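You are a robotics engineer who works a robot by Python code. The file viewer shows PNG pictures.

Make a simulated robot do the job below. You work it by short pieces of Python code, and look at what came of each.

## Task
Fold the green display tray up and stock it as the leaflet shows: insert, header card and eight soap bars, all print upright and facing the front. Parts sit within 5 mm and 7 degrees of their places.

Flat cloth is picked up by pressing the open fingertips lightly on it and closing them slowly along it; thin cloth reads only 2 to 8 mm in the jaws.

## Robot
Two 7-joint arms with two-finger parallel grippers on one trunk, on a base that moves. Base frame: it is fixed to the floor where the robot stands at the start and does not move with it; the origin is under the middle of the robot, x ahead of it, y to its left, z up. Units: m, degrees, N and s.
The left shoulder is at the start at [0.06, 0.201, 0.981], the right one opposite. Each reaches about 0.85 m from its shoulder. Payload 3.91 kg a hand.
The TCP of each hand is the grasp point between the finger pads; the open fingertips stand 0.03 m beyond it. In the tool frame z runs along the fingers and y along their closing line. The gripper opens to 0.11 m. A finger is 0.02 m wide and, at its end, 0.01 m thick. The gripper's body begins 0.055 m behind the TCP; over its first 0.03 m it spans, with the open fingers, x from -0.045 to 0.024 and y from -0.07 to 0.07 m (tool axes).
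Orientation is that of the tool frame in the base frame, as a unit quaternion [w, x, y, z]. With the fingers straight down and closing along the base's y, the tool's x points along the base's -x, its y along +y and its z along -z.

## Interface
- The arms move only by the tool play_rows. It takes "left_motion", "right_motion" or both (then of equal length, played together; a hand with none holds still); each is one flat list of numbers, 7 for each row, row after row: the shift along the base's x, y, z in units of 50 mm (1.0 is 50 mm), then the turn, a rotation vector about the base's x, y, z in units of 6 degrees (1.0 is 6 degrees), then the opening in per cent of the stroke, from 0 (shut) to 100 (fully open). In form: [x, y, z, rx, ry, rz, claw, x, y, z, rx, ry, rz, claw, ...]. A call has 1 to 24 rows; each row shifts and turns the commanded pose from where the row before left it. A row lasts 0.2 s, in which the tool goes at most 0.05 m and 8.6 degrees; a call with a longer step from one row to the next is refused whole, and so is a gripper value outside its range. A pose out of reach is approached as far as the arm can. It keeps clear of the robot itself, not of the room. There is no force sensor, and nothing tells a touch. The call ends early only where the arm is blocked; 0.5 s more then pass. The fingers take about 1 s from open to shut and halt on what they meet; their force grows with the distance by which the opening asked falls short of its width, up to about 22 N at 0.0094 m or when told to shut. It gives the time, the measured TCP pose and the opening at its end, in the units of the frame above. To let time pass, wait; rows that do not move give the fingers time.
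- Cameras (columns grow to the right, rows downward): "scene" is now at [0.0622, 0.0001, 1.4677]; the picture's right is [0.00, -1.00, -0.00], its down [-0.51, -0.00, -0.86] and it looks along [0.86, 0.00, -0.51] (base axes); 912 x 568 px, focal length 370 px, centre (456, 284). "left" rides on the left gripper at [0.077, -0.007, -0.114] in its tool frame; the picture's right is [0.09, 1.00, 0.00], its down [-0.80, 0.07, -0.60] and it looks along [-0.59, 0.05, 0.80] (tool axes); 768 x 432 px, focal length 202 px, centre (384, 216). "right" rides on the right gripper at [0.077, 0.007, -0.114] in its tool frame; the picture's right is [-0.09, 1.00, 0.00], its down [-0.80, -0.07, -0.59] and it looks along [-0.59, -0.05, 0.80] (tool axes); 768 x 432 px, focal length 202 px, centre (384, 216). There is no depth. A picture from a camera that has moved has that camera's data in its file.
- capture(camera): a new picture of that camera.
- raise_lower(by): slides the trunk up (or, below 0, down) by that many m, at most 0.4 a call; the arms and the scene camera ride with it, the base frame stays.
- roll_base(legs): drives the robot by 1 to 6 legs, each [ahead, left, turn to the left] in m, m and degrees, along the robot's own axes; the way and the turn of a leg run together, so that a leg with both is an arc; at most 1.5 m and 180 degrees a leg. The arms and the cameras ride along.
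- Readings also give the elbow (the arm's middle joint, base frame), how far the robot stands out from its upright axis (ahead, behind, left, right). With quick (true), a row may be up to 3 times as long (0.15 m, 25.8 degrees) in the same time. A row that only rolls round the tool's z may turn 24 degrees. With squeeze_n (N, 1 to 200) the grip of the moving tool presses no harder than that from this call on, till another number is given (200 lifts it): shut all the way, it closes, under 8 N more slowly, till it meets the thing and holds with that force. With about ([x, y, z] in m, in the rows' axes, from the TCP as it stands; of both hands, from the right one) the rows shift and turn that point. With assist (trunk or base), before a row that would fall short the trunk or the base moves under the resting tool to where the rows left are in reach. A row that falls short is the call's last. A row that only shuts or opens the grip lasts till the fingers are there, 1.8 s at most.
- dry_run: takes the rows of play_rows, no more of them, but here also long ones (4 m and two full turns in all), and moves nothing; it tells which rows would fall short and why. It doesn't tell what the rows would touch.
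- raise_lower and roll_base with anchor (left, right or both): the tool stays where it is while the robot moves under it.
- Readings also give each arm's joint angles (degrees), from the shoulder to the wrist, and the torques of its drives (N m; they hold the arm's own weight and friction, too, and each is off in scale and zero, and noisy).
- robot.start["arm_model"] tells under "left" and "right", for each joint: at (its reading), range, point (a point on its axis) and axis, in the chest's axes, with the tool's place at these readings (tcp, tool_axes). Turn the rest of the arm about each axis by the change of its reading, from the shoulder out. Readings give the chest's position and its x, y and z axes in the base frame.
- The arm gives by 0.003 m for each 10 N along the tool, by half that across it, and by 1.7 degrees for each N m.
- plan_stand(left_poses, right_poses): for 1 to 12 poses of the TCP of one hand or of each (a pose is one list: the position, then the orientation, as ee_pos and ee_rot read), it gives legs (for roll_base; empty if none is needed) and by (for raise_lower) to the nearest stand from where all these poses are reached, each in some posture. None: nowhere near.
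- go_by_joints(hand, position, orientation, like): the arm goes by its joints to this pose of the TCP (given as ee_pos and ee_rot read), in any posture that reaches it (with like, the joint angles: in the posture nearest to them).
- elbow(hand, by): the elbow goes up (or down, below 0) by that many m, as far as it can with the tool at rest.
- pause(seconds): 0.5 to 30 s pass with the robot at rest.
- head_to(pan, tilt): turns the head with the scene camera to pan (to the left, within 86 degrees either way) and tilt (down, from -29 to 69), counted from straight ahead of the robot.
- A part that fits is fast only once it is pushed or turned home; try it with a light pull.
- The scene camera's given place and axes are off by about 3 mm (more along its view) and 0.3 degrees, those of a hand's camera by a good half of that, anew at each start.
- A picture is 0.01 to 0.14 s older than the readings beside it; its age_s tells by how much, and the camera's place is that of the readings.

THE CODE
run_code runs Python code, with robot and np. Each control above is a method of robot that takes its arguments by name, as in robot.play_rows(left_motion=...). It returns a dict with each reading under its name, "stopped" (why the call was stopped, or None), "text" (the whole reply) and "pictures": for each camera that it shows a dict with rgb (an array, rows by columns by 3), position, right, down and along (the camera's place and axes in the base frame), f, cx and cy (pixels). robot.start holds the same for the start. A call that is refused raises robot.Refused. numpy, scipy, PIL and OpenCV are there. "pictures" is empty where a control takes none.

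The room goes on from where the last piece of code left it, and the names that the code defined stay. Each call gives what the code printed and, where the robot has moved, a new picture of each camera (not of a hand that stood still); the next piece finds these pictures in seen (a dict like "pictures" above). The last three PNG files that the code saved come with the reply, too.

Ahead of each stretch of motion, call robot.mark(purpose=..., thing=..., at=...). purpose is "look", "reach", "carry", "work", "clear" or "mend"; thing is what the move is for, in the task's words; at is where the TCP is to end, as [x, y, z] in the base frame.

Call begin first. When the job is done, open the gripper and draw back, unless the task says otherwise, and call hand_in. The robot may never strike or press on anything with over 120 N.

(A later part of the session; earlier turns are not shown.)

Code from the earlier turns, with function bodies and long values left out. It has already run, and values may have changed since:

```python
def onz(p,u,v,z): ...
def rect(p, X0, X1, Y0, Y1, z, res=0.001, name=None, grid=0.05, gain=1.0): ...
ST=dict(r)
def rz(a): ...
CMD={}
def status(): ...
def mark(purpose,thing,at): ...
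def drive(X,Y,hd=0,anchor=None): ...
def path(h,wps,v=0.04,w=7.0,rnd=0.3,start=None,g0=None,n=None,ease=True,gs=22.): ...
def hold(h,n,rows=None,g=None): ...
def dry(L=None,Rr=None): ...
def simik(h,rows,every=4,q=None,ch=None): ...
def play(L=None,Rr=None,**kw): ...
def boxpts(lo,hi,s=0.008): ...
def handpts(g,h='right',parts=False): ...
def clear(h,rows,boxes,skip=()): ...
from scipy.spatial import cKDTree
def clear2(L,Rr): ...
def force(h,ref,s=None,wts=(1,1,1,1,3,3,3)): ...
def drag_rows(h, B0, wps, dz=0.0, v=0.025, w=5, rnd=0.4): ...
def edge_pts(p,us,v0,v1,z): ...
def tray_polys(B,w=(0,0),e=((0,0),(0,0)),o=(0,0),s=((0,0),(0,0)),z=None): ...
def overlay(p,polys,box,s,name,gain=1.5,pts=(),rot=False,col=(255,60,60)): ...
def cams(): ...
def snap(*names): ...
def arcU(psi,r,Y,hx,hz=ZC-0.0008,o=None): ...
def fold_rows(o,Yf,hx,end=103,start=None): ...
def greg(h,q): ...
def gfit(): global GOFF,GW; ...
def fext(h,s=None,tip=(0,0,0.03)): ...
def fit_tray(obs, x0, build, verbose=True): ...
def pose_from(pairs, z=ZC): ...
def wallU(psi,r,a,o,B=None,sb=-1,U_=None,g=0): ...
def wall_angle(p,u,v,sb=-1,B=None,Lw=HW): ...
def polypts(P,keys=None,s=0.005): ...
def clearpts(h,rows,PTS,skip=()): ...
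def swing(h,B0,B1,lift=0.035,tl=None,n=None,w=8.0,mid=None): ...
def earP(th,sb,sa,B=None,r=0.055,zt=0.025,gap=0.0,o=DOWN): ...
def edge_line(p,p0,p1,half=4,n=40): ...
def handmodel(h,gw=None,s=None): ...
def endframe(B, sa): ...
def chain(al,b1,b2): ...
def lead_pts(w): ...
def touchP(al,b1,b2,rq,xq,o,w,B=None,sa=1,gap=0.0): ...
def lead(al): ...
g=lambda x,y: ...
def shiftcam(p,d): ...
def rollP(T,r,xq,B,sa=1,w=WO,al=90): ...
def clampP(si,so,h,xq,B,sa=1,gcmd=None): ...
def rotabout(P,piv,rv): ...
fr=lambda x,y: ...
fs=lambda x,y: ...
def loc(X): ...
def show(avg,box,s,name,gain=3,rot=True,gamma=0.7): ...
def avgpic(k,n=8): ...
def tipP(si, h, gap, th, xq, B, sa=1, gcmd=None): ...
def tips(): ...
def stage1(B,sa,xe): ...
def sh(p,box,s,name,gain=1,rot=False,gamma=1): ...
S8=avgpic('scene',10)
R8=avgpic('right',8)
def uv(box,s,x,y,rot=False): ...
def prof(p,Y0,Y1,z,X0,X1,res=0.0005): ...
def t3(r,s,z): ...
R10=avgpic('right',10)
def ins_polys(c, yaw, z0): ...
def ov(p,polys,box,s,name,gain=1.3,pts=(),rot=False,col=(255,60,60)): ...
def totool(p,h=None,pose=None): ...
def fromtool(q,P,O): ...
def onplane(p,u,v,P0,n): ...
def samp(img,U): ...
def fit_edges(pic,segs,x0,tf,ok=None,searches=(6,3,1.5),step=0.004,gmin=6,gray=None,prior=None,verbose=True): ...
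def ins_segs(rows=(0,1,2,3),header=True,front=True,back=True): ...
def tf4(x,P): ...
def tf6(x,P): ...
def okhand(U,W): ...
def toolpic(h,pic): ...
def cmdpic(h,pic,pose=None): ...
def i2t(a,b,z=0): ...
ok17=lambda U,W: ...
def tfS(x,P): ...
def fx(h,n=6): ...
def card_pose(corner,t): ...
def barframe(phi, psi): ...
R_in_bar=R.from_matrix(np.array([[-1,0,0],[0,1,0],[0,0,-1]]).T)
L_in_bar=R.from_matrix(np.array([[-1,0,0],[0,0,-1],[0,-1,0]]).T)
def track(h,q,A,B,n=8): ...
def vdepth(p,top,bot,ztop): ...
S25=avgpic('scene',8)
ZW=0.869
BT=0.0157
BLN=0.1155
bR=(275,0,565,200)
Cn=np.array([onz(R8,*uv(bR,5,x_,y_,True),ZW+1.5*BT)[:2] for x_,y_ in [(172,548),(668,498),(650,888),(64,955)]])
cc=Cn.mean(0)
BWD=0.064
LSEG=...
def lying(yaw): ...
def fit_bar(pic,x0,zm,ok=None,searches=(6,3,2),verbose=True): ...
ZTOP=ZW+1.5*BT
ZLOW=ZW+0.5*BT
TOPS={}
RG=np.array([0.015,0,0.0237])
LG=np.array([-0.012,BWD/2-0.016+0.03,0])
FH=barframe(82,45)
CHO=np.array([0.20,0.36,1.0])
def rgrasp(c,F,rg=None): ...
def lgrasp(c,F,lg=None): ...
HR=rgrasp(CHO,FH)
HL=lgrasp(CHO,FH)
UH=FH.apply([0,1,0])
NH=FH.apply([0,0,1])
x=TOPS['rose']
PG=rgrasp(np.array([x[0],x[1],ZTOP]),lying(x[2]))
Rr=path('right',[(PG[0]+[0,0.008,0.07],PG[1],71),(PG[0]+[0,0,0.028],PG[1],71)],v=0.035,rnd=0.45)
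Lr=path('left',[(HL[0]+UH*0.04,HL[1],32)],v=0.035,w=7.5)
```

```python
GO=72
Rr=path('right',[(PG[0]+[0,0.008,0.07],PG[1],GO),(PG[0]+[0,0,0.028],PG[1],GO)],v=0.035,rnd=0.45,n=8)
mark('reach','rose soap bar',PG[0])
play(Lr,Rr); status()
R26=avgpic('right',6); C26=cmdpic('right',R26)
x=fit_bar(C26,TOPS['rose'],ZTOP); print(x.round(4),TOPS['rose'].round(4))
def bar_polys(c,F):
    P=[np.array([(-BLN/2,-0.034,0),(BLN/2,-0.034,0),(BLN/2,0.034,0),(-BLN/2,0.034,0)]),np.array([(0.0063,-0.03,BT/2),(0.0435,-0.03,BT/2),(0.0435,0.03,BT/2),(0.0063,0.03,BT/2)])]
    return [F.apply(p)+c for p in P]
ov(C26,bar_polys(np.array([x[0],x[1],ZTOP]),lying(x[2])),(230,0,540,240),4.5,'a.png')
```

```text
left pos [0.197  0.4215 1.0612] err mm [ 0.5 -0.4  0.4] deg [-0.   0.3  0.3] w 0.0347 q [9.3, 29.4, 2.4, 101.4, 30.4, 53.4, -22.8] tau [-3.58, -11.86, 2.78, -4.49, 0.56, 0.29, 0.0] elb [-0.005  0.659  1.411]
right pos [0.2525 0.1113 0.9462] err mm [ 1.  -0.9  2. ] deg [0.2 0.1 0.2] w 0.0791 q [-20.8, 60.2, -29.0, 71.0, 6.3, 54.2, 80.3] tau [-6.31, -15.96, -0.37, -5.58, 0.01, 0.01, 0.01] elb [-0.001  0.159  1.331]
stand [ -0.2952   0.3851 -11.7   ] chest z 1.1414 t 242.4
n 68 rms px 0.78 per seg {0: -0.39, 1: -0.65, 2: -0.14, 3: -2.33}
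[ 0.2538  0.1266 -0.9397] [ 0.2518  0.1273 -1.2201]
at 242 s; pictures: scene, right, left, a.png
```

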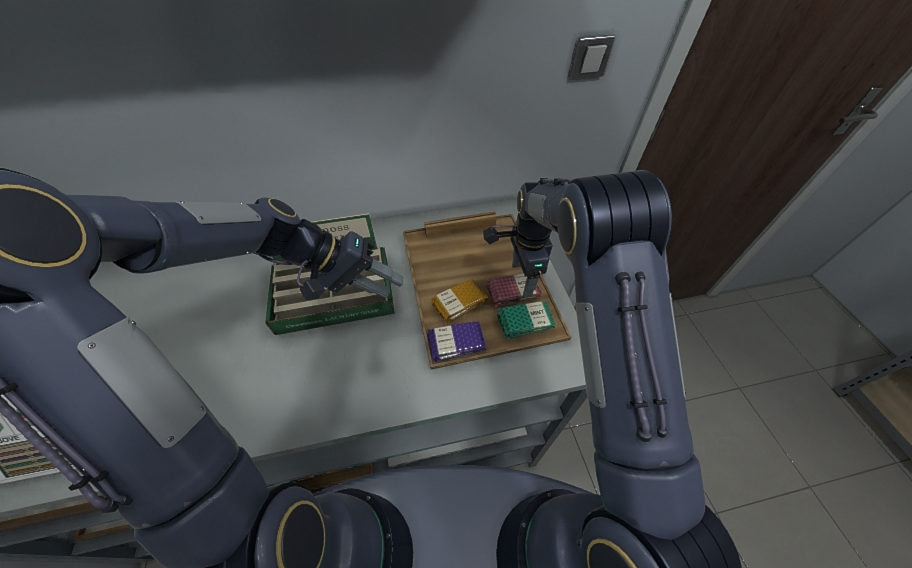

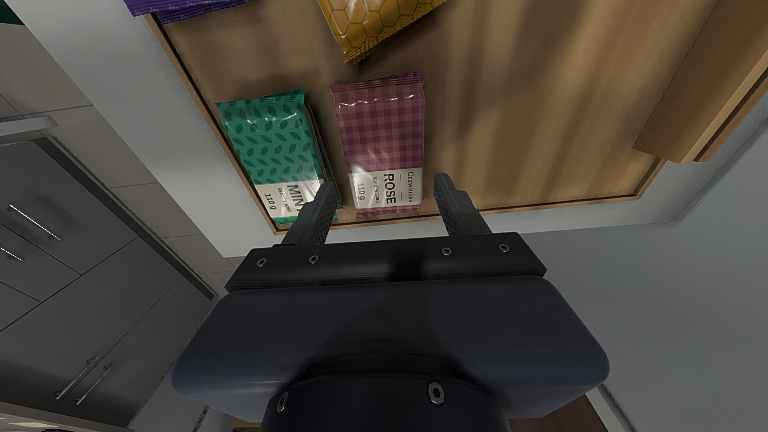

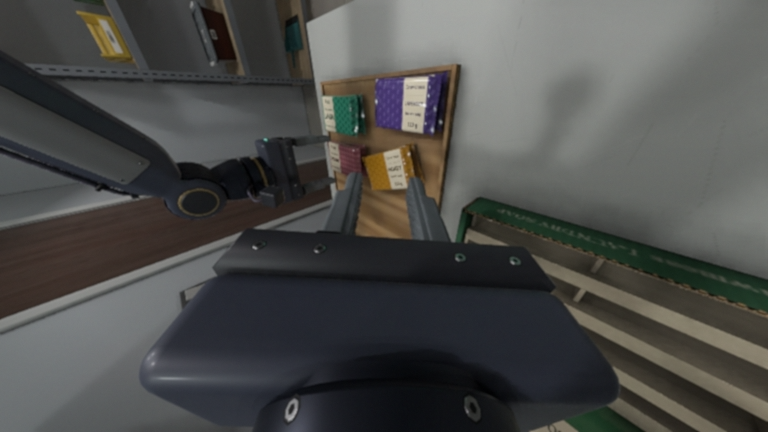

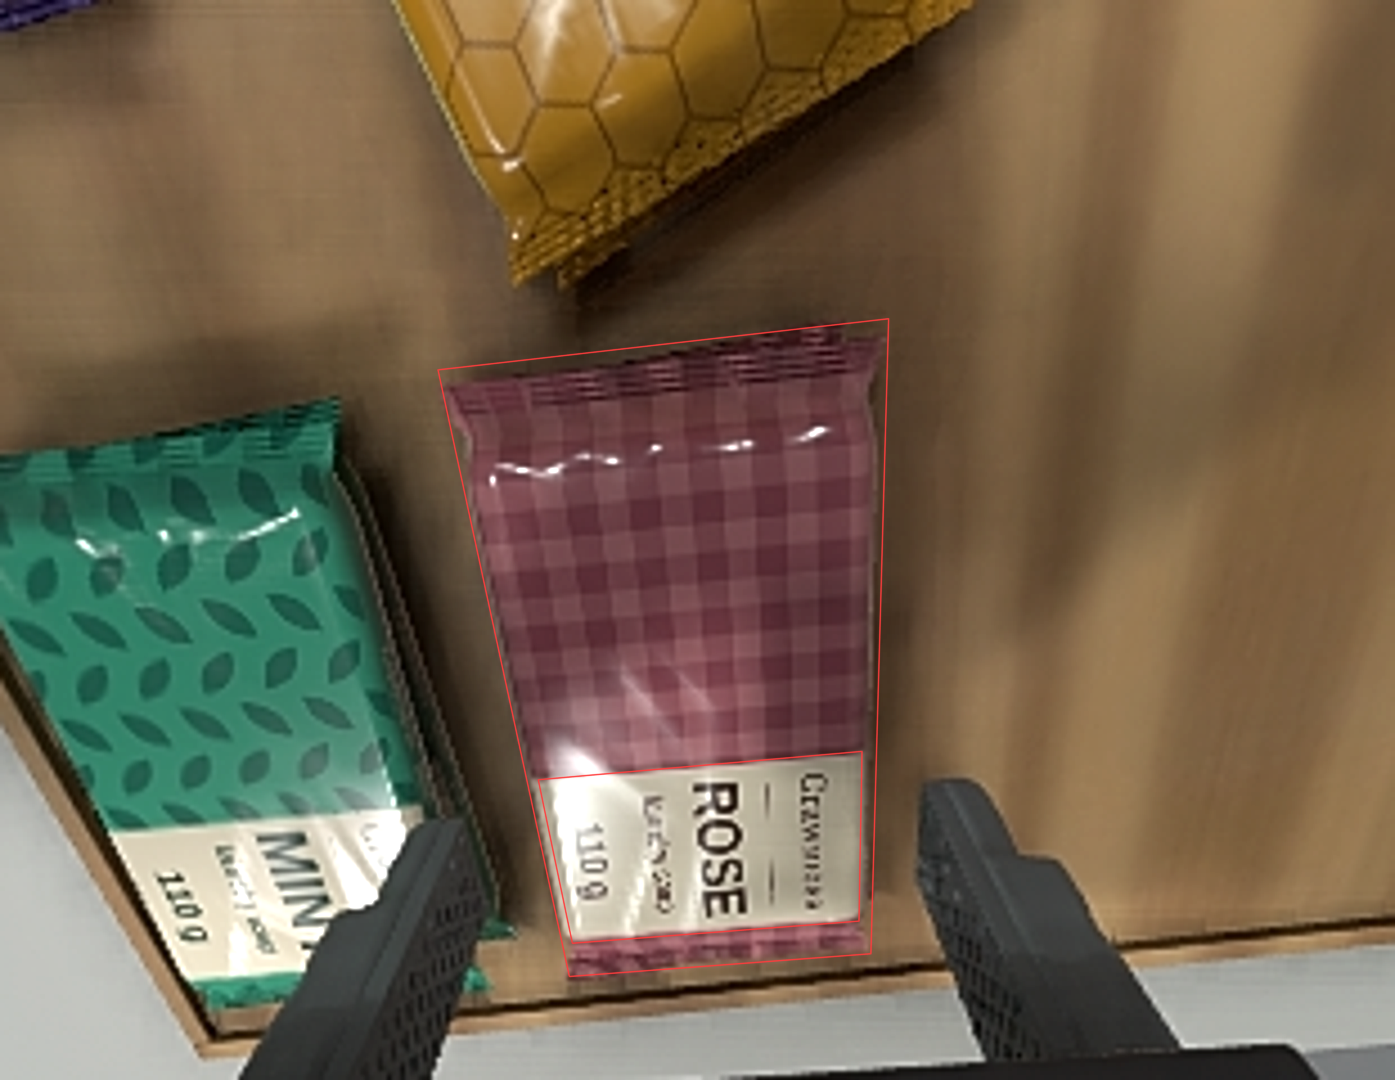

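```python
PG=rgrasp(np.array([0.2533,0.1272,ZTOP-0.0005]),lying(-1.0))
play(None,[(PG[0]+[0,0,z],PG[1],GO) for z in (0.021,0.009,0.002,0.0)]); status(); print(fext('right'))
play(None,hold('right',1,g=0)); status(); print(fext('right'))
R27=avgpic('right',6); L27=avgpic('left',6); C27=cmdpic('right',R27)
x=fit_bar(C27,[0.2535,0.127,-1],ZTOP,ok=lambda U,W:np.abs(U[:,0]-384)<34); print(x.round(4))
ov(C27,bar_polys(np.array([x[0],x[1],ZTOP]),lying(x[2])),(230,0,540,240),4.5,'a.png')
sh(L27,(280,100,400,210),9,'b.png',gain=1.6)
```

```text
left pos [0.197  0.4215 1.0613] err mm [ 0.5 -0.4  0.5] deg [-0.   0.3  0.3] w 0.0347 q [9.3, 29.4, 2.4, 101.4, 30.4, 53.4, -22.8] tau [-3.57, -11.7, 2.98, -4.09, 0.63, 0.36, -0.05] elb [-0.005  0.659  1.411]
right pos [0.2522 0.111  0.9169] err mm [-0.8 -1.2  1.1] deg [ 0.2  0.1 -0. ] w 0.0791 q [-19.3, 63.4, -28.3, 70.2, 6.9, 51.6, 80.0] tau [-6.23, -16.71, -0.4, -4.94, 0.01, -0.1, -0.05] elb [0.013 0.156 1.318]
stand [ -0.2952   0.3851 -11.7   ] chest z 1.1414 t 243.5
[-0.3  0.  -0.5]
left pos [0.197  0.4215 1.0613] err mm [ 0.5 -0.4  0.5] deg [-0.   0.3  0.3] w 0.0347 q [9.3, 29.4, 2.4, 101.4, 30.4, 53.4, -22.8] tau [-3.6, -11.67, 2.96, -4.38, 0.61, 0.36, -0.01] elb [-0.005  0.659  1.411]
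right pos [0.2519 0.1115 0.9165] err mm [-1.1 -0.7  0.7] deg [ 0.2 -0.  -0. ] w 0.0684 q [-19.4, 63.4, -28.4, 70.4, 6.9, 51.3, 80.1] tau [-6.28, -16.56, -0.3, -5.78, -0.02, -0.01, -0.04] elb [0.013 0.156 1.318]
stand [ -0.2952   0.3851 -11.7   ] chest z 1.1414 t 245.0
[-0.4 -0.1 -0.9]
numpy/_core/fromnumeric.py:3860: RuntimeWarning: Mean of empty slice.
  return _methods._mean(a, axis=axis, dtype=dtype,
numpy/_core/_methods.py:144: RuntimeWarning: invalid value encountered in scalar divide
  ret = ret.dtype.type(ret / rcount)
n 0 rms px nan per seg {}
[ 3.0127  0.0788 -0.9804]
at 245 s; pictures: scene, right, a.png, b.png
```

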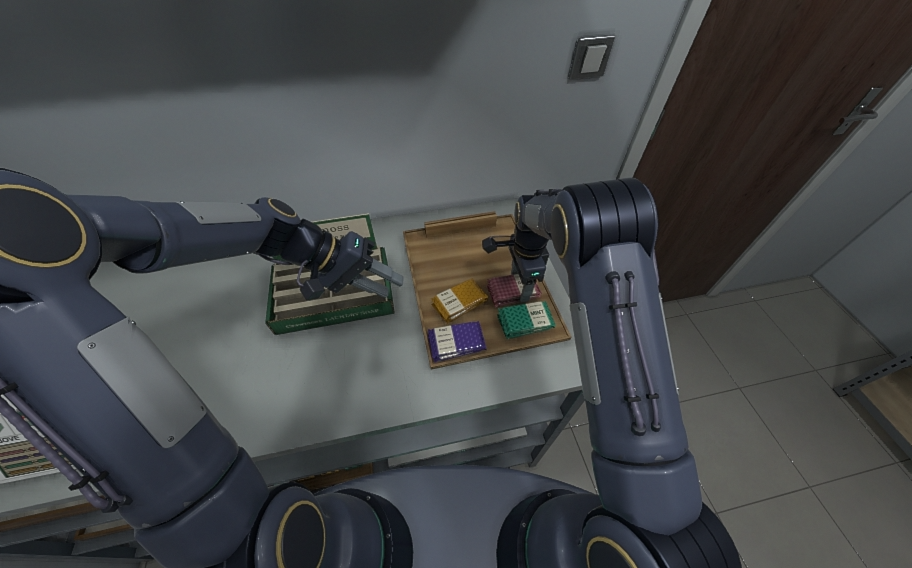

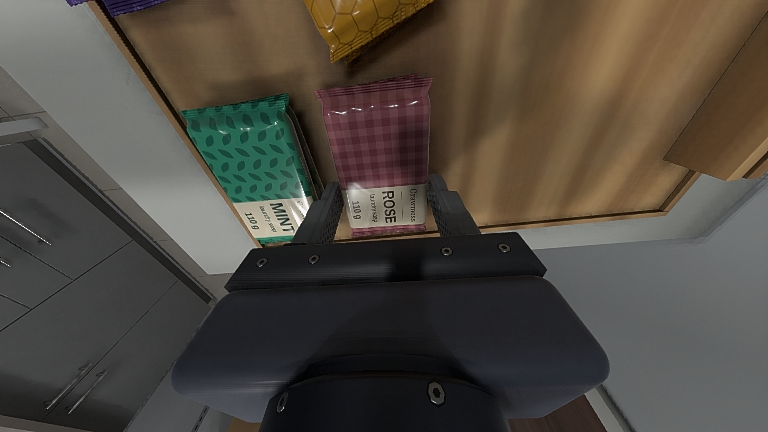

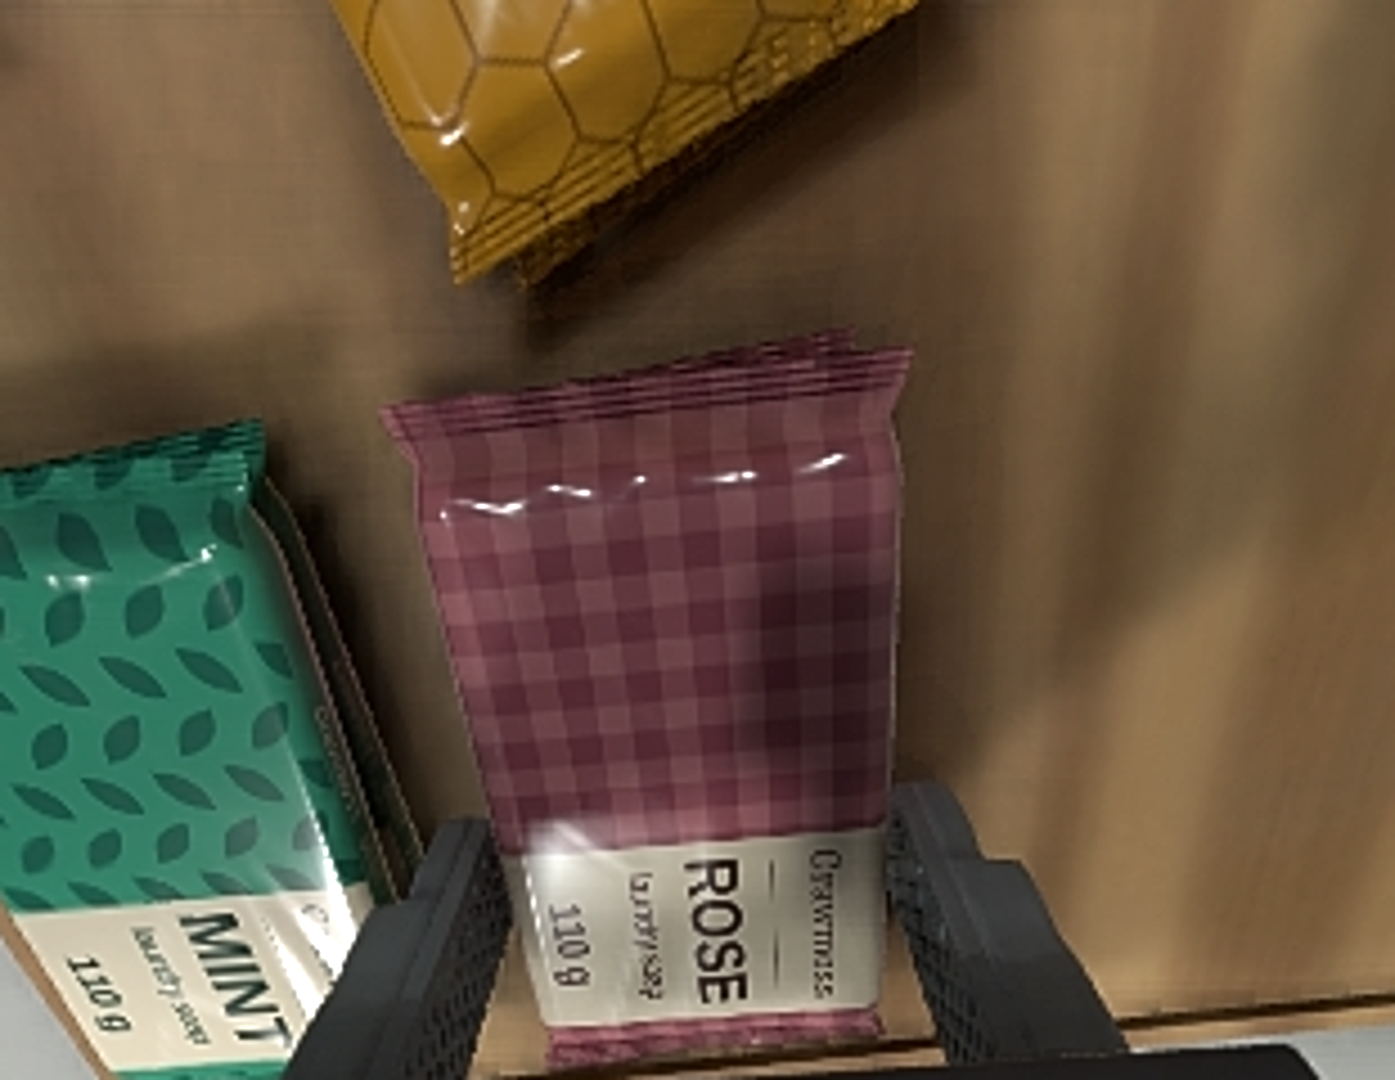

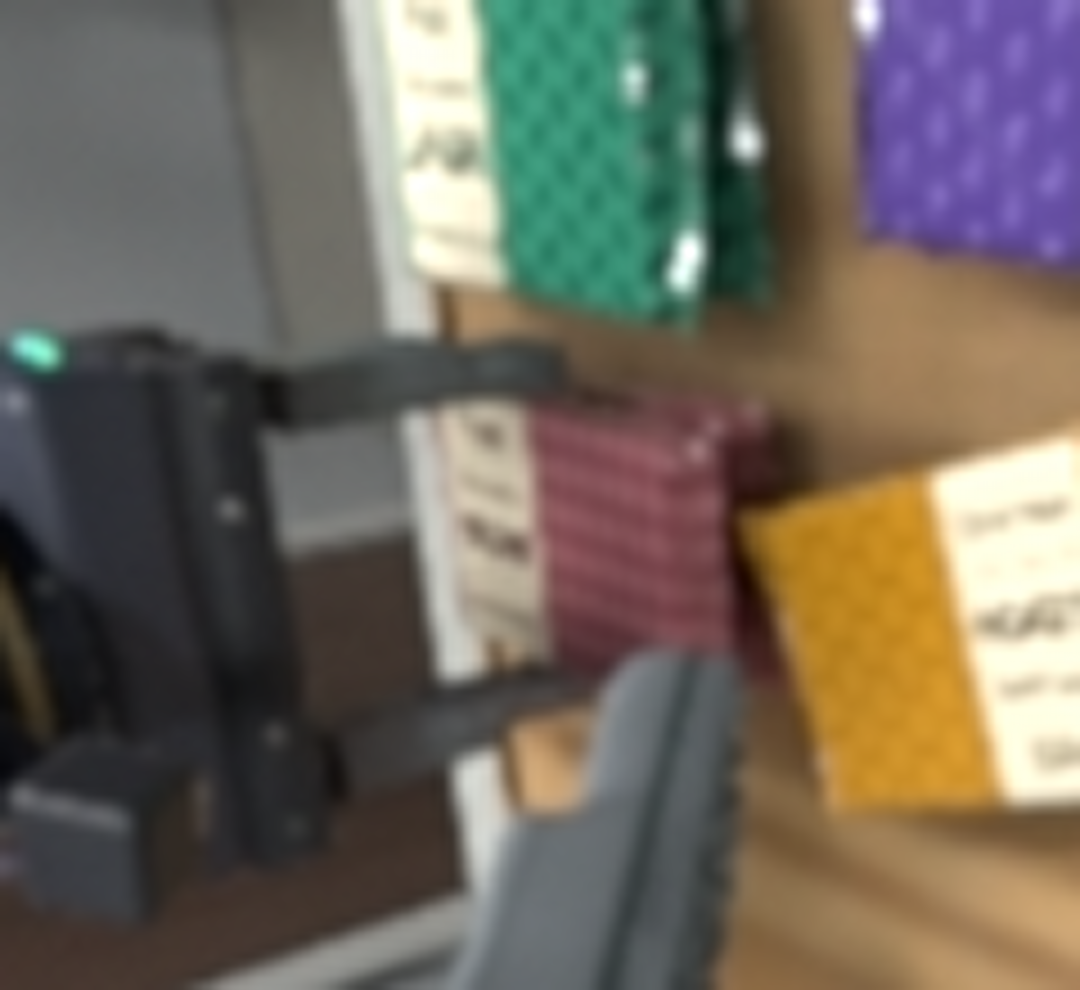

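```python
mark('carry','rose soap bar',HR[0])
play(None,[(PG[0]+[0,0,z],PG[1],0) for z in (0.006,0.018,0.032)]); status(); print(fext('right'))
R28=avgpic('right',6); L28=avgpic('left',6)
sh(R28,(230,0,540,240),4.5,'a.png',gain=1.3)
sh(L28,(280,100,400,210),9,'b.png',gain=1.6)
```

```text
left pos [0.1971 0.4214 1.0612] err mm [ 0.5 -0.4  0.4] deg [-0.   0.3  0.3] w 0.0347 q [9.3, 29.4, 2.4, 101.4, 30.4, 53.4, -22.8] tau [-3.6, -11.41, 2.86, -4.26, 0.64, 0.36, -0.02] elb [-0.005  0.659  1.411]
right pos [0.2541 0.1114 0.9471] err mm [ 1.1 -0.8 -0.7] deg [ 0.2 -0.2 -0.1] w 0.0684 q [-20.9, 60.1, -29.1, 70.5, 6.3, 54.7, 80.4] tau [-6.53, -16.11, -0.74, -5.99, -0.02, -0.03, -0.01] elb [-0.002  0.158  1.334]
stand [ -0.2952   0.3851 -11.7   ] chest z 1.1413 t 246.2
[-0.4  0.  -1. ]
at 246 s; pictures: scene, right, a.png, b.png
```

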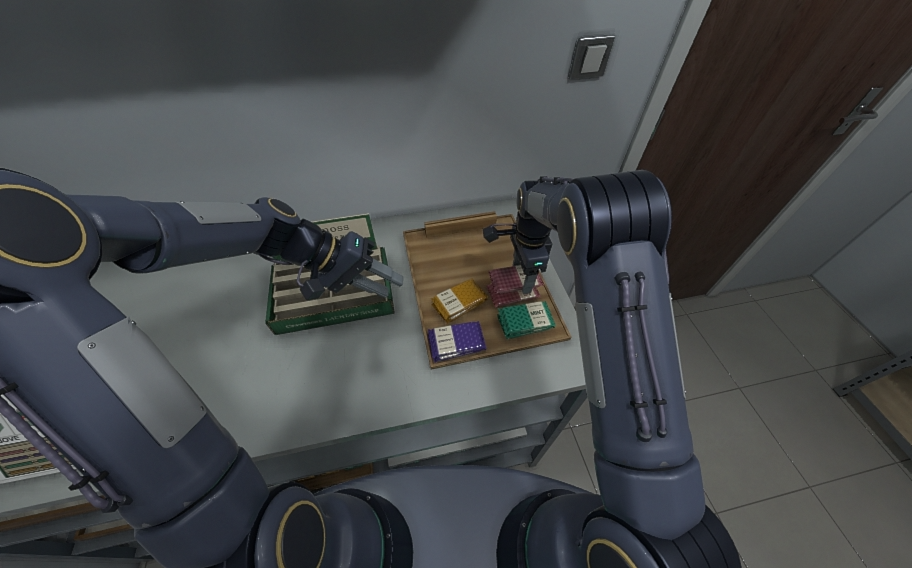

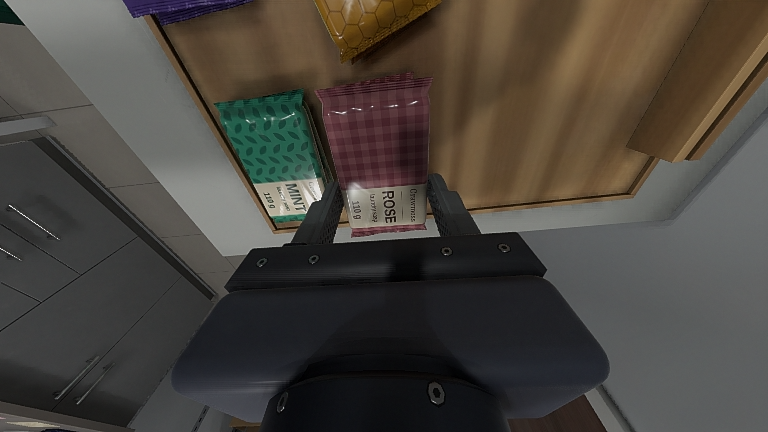

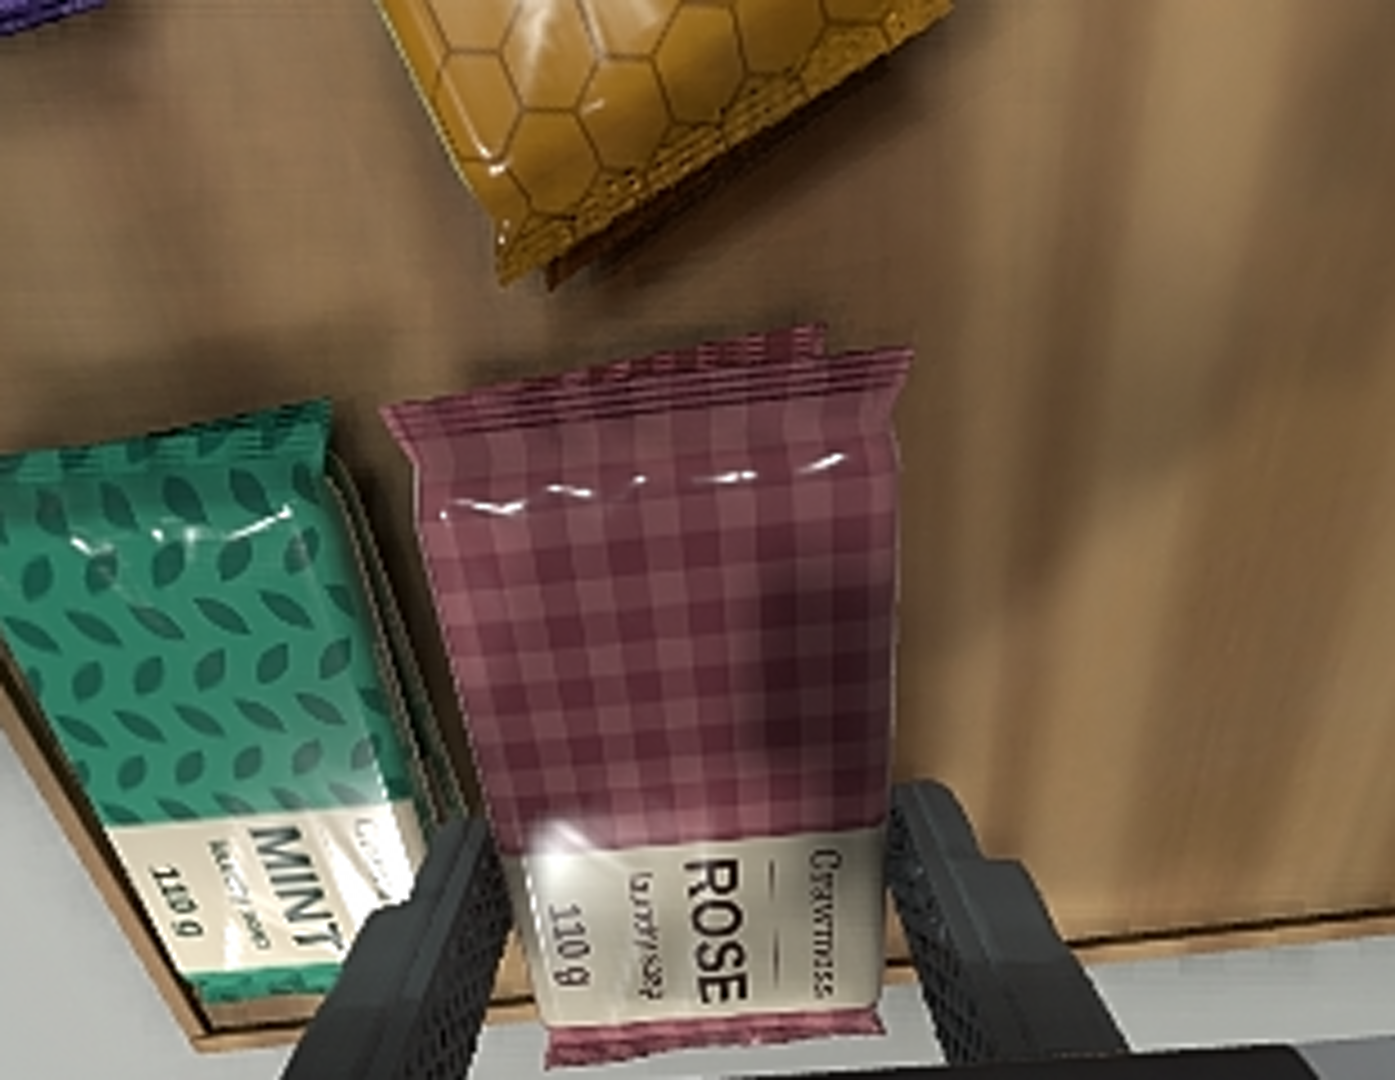

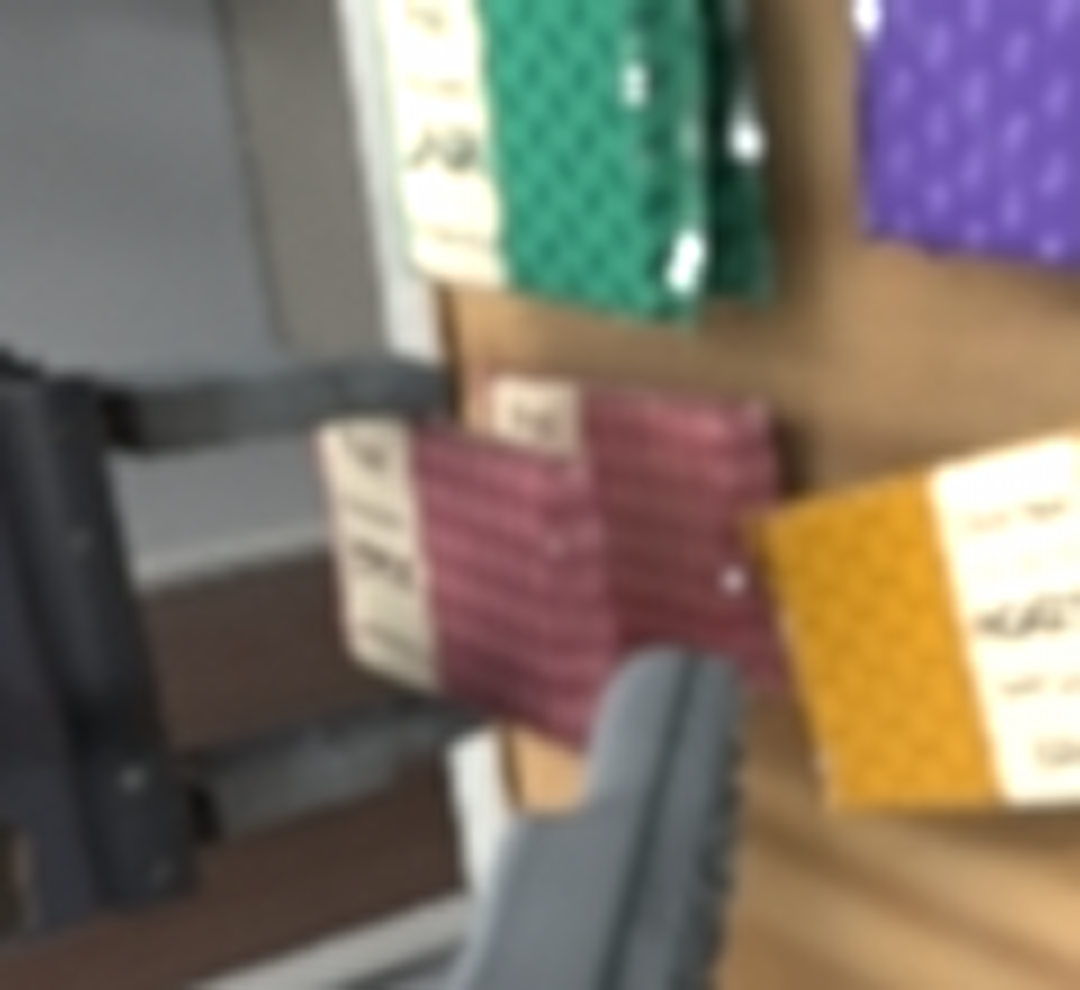

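```python
BWD=0.069; LG=np.array([-0.012,BWD/2-0.017+0.03,0]); HL=lgrasp(CHO,FH)
BARP=boxpts((-BLN/2,-BWD/2,-BT/2),(BLN/2,BWD/2,BT/2),0.005)
def barin(h,row,g=None):
    p,o,_=row
    F=o*(R_in_bar if h=='right' else L_in_bar).inv(); c=p-F.apply(g if g is not None else (RG if h=='right' else LG)); return F.apply(BARP)+c
def bar_clear(h,rows,other,oh):
    d=[cKDTree(o.apply(handpts(g,oh))+p).query(barin(h,r))[0].min() for r,(p,o,g) in zip(rows,other)]
    print('bar-hand mm',np.round(np.array(d)*1000).astype(int).tolist(),'lowest',[round(float(barin(h,r)[:,2].min()),3) for r in rows][:8])
Rr=path('right',[(HR[0],HR[1],0)],v=0.035,w=7.8)
bar_clear('right',Rr,hold('left',len(Rr)),'left'); clear2(None,Rr); dry(None,Rr)
play(None,Rr); status()
R29=avgpic('right',6); L29=avgpic('left',8); S29=avgpic('scene',6)
ov(cmdpic('left',L29),bar_polys(CHO,FH)+[FH.apply(np.array([(-BLN/2,BWD/2,-BT/2),(BLN/2,BWD/2,-BT/2),(BLN/2,BWD/2,BT/2),(-BLN/2,BWD/2,BT/2)]))+CHO],(300,60,470,240),6,'a.png',gain=1.5)
x=fit_bar(S29,TOPS['rose'],ZLOW,searches=(3,2,1.5)); print(x.round(4))
ov(S29,bar_polys(np.array([x[0],x[1],ZLOW]),lying(x[2])),(360,250,570,370),6.5,'b.png')
```

```text
bar-hand mm [224, 205, 182, 157, 133, 111, 92, 75, 61, 49, 40, 29, 24] lowest [0.917, 0.919, 0.922, 0.925, 0.928, 0.932, 0.936, 0.941]
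hand-hand (0.0411, 12, array([-0.01 , -0.028,  0.03 ]), array([ 0.01 ,  0.016, -0.01 ]))
dry 13 rows: every row is in reach
left pos [0.1957 0.4198 1.0608] err mm [-0.8 -2.  -0. ] deg [-0.   0.3  0.3] w 0.0347 q [9.3, 29.4, 2.4, 101.6, 30.4, 53.3, -22.8] tau [-3.44, -11.64, 3.05, -4.29, 0.6, 0.39, -0.03] elb [-0.01   0.659  1.409]
right pos [0.212  0.3403 1.0184] err mm [-0.5 -1.1  1.6] deg [ 0.2 -0.4  0.2] w 0.0684 q [0.9, 52.9, 23.7, 88.2, 10.3, 38.6, 1.6] tau [-6.33, -15.25, 4.49, -4.35, 0.63, 0.1, 0.1] elb [-0.031  0.049  1.331]
stand [ -0.2952   0.3851 -11.7   ] chest z 1.1414 t 249.3
n 78 rms px 0.22 per seg {0: 0.02, 1: 0.04, 2: 0.38, 3: 0.31}
[0.2496 0.1271 2.8776]
at 249 s; pictures: scene, right, a.png, b.png
```

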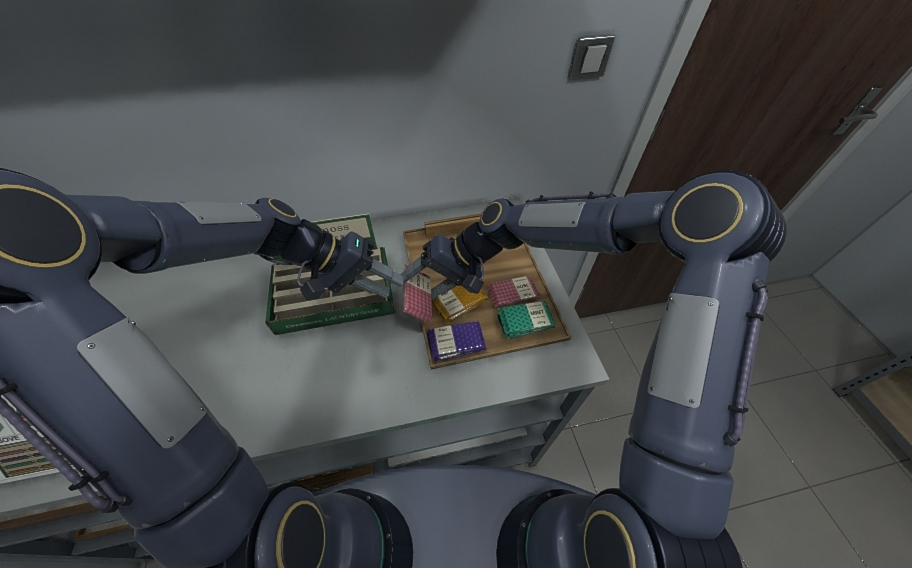

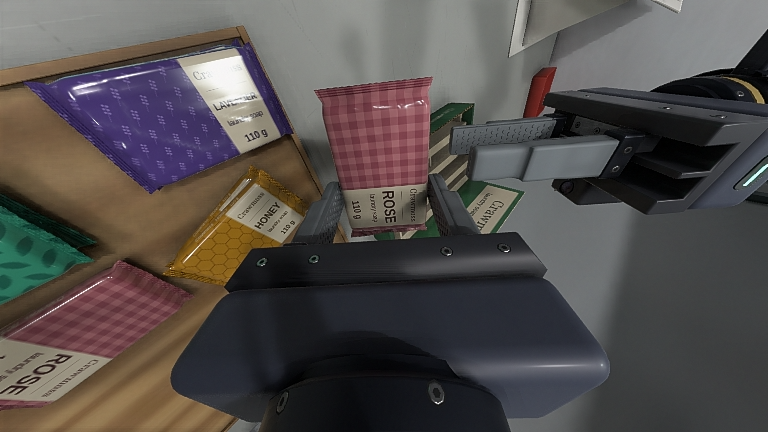

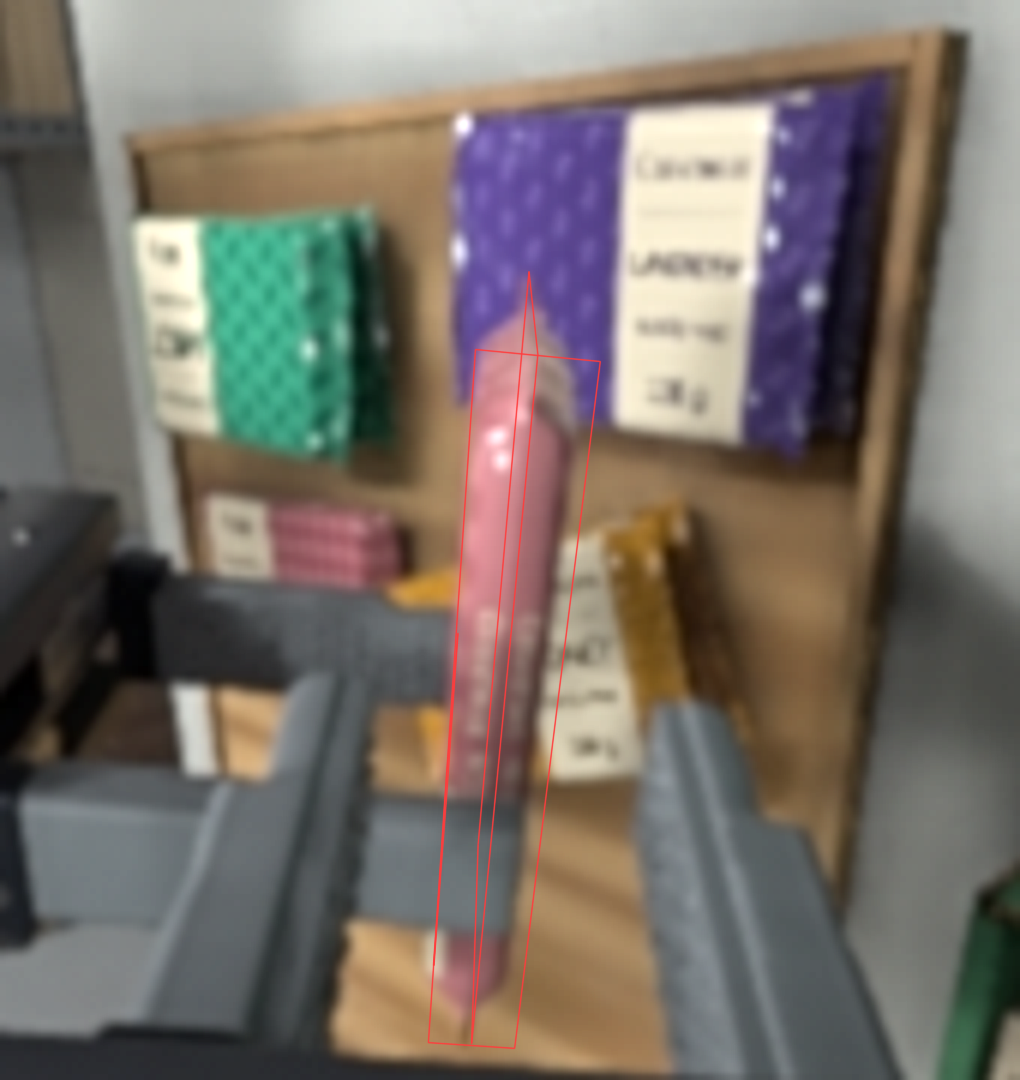

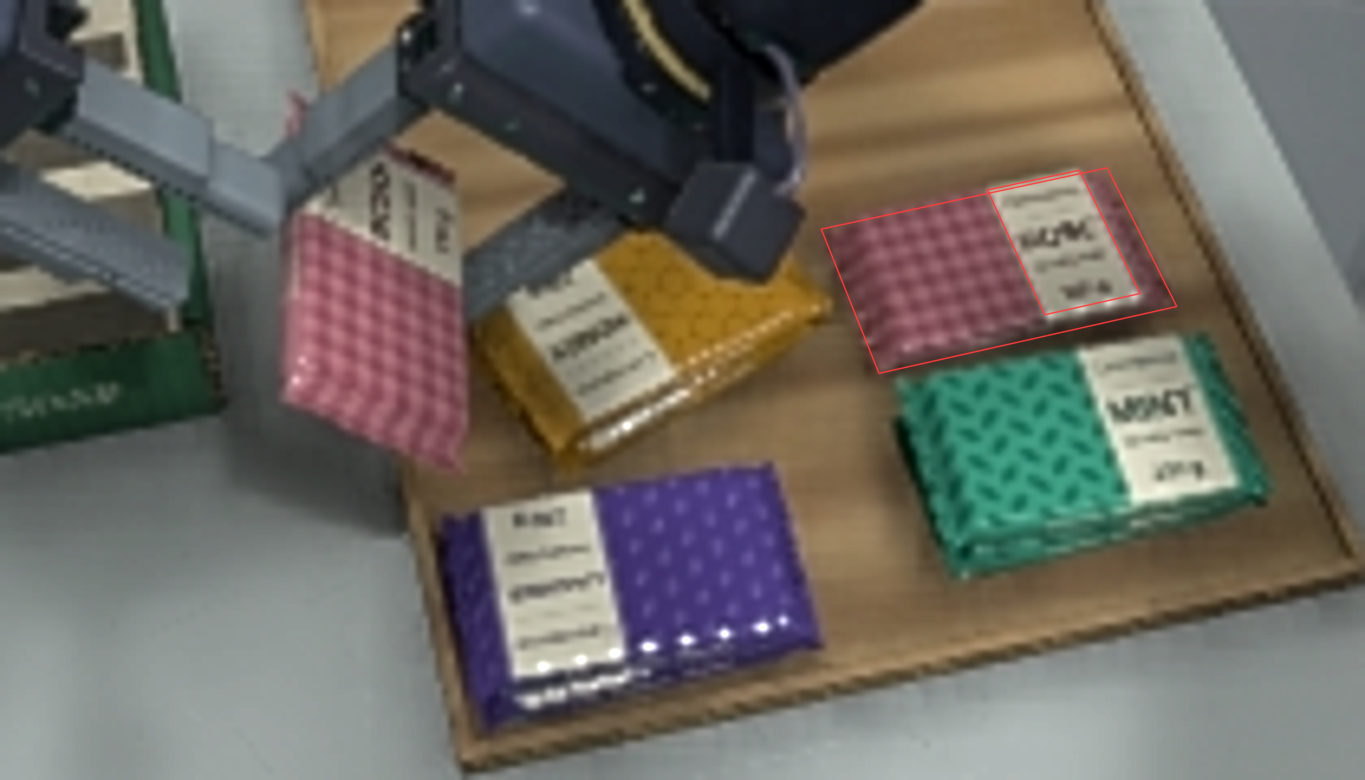

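```python
HLc=(HL[0]+NH*0.0008,HL[1])
Lr=[(HLc[0]+UH*d,HLc[1],32) for d in (0.030,0.014,0.003,0.0)]
clear2(Lr,None)
play(Lr); play(hold('left',1,g=0)); status(); print(fext('left'),fext('right'))
wl=ST['left_grip_width']
if 0.011<wl<0.02:
    play(None,hold('right',1,g=GO)); status()
L30=avgpic('left',8); R30=avgpic('right',6)
def topface(c,F): return [F.apply(np.array([(-BLN/2,BWD/2,-BT/2),(BLN/2,BWD/2,-BT/2),(BLN/2,BWD/2,BT/2),(-BLN/2,BWD/2,BT/2)]))+c]
ov(cmdpic('left',L30),bar_polys(CHO+NH*0.0008,FH)[:1]+topface(CHO+NH*0.0008,FH),(320,70,460,240),6,'a.png',gain=1.5)
```

```text
hand-hand (0.0078, 3, array([-0.01 , -0.023,  0.03 ]), array([0.01 , 0.014, 0.   ]))
left pos [0.1918 0.393  1.0349] err mm [-0.9 -1.4  0.7] deg [-0.1  0.2  0.2] w 0.0156 q [7.9, 33.6, 3.8, 102.9, 32.1, 47.3, -23.9] tau [-3.41, -11.98, 2.81, -3.95, 0.5, 0.3, 0.03] elb [0.012 0.648 1.396]
right pos [0.212  0.3399 1.0182] err mm [-0.5 -1.4  1.4] deg [ 0.1 -0.  -0. ] w 0.0684 q [0.7, 52.8, 23.5, 88.1, 10.3, 38.8, 2.0] tau [-5.72, -15.46, 4.81, -4.42, 0.61, -0.03, 0.01] elb [-0.03   0.047  1.33 ]
stand [ -0.2952   0.3851 -11.7   ] chest z 1.1414 t 251.8
[-0.1 -0.7  0.2] [-0.1  0.3 -1.8]
left pos [0.1918 0.3931 1.0344] err mm [-0.9 -1.3  0.2] deg [-0.   0.3  0.3] w 0.0155 q [7.8, 33.6, 3.8, 102.9, 32.1, 47.3, -23.7] tau [-3.98, -12.3, 3.06, -4.07, 0.71, 0.42, -0.06] elb [0.012 0.648 1.396]
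right pos [0.2123 0.3404 1.0186] err mm [-0.3 -0.9  1.8] deg [ 0.2  0.1 -0.1] w 0.0795 q [0.6, 52.8, 23.4, 88.0, 10.3, 38.9, 2.2] tau [-5.31, -14.82, 4.66, -4.21, 0.49, -0.1, -0.01] elb [-0.03   0.047  1.33 ]
stand [ -0.2952   0.3851 -11.7   ] chest z 1.1414 t 252.6
at 253 s; pictures: scene, right, left, a.png
```

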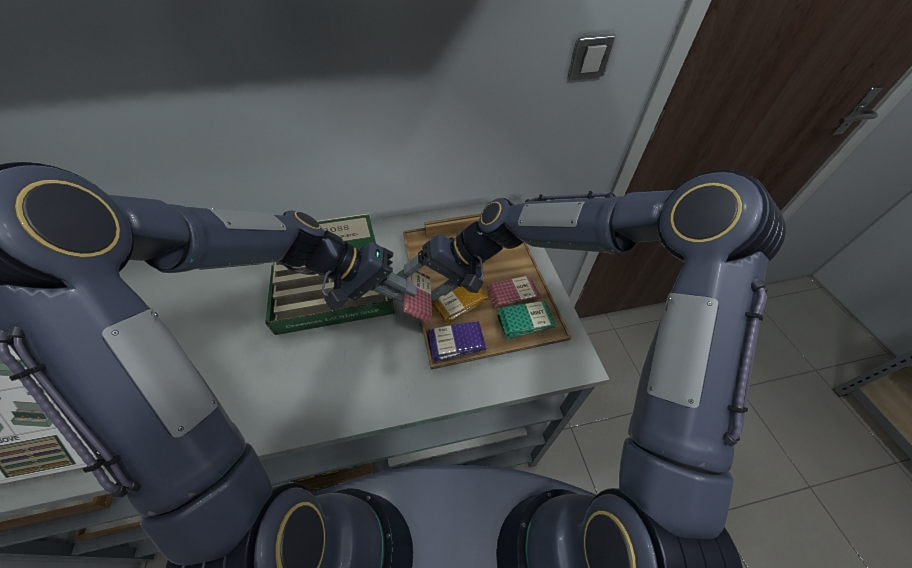

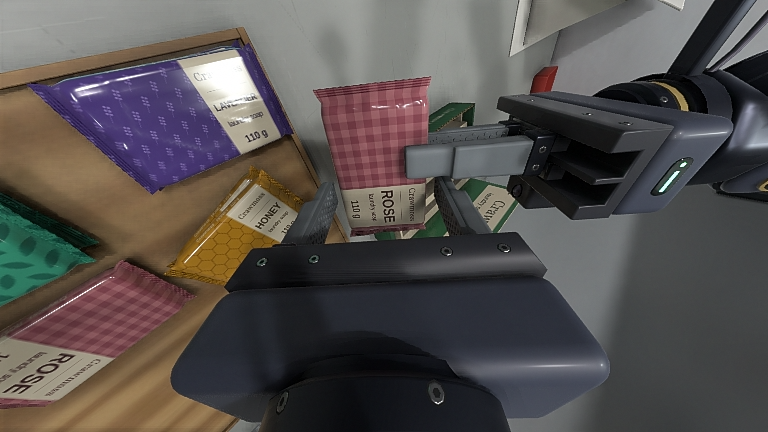

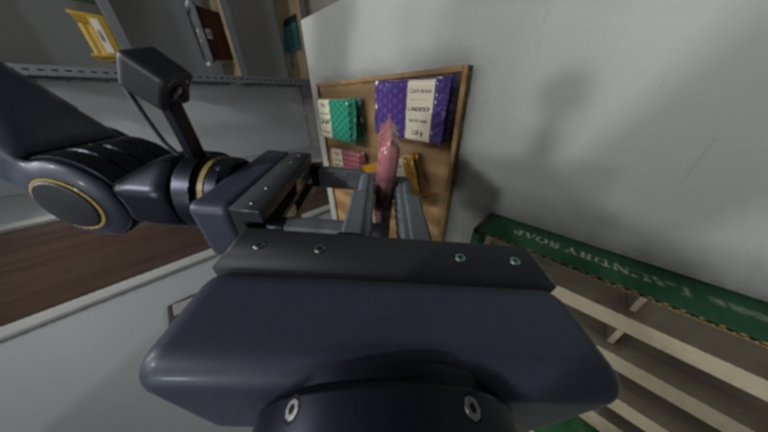

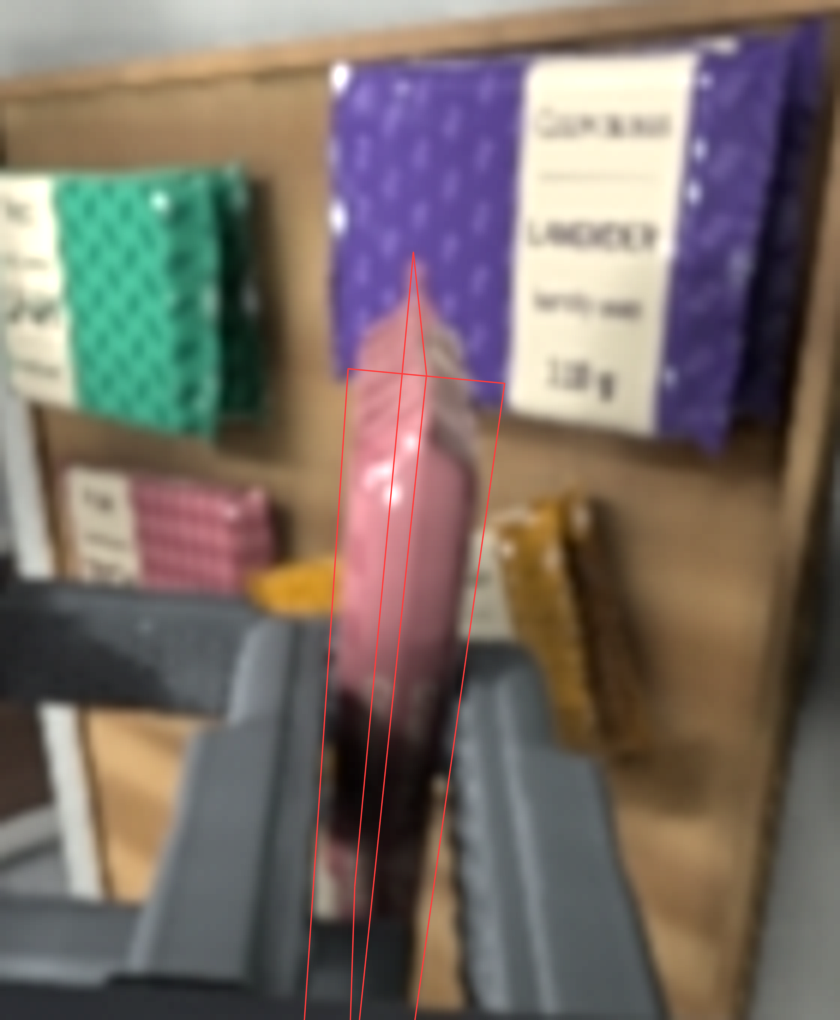

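```python
S30=avgpic('scene',10)
def fing_polys(h,pose,w):
    P=[]
    for s in (1,-1):
        for xx in (0.01,):
            pr=[(0.03,0),(0.03,0.01),(0.0,0.011),(0.0,0.014),(-0.02,0.018),(-0.04,0.02),(-0.055,0.02),(-0.055,0)]
            P.append(np.array([(xx,s*(w/2+t),z) for z,t in pr]))
    P.append(np.array([(0.024,-0.051,-0.057),(0.024,0.051,-0.057),(0.024,0.051,-0.076),(0.024,-0.051,-0.076)]))
    P.append(np.array([(0.024,-0.051,-0.057),(0.024,0.051,-0.057),(-0.024,0.051,-0.057),(-0.024,-0.051,-0.057)]))
    return [pose[1].apply(p)+pose[0] for p in P]
ov(cmdpic('right',R30),fing_polys('left',CMD['left'],0.0155),(395,80,725,240),4.5,'a.png',gain=1.5)
ov(cmdpic('left',L27),fing_polys('right',PG,0.0684),(240,115,350,215),10,'b.png',gain=1.8)
sh(S8,(625,160,745,255),11,'c.png',gain=2.2)
```

```text
at 253 s; pictures: a.png, b.png, c.png
```

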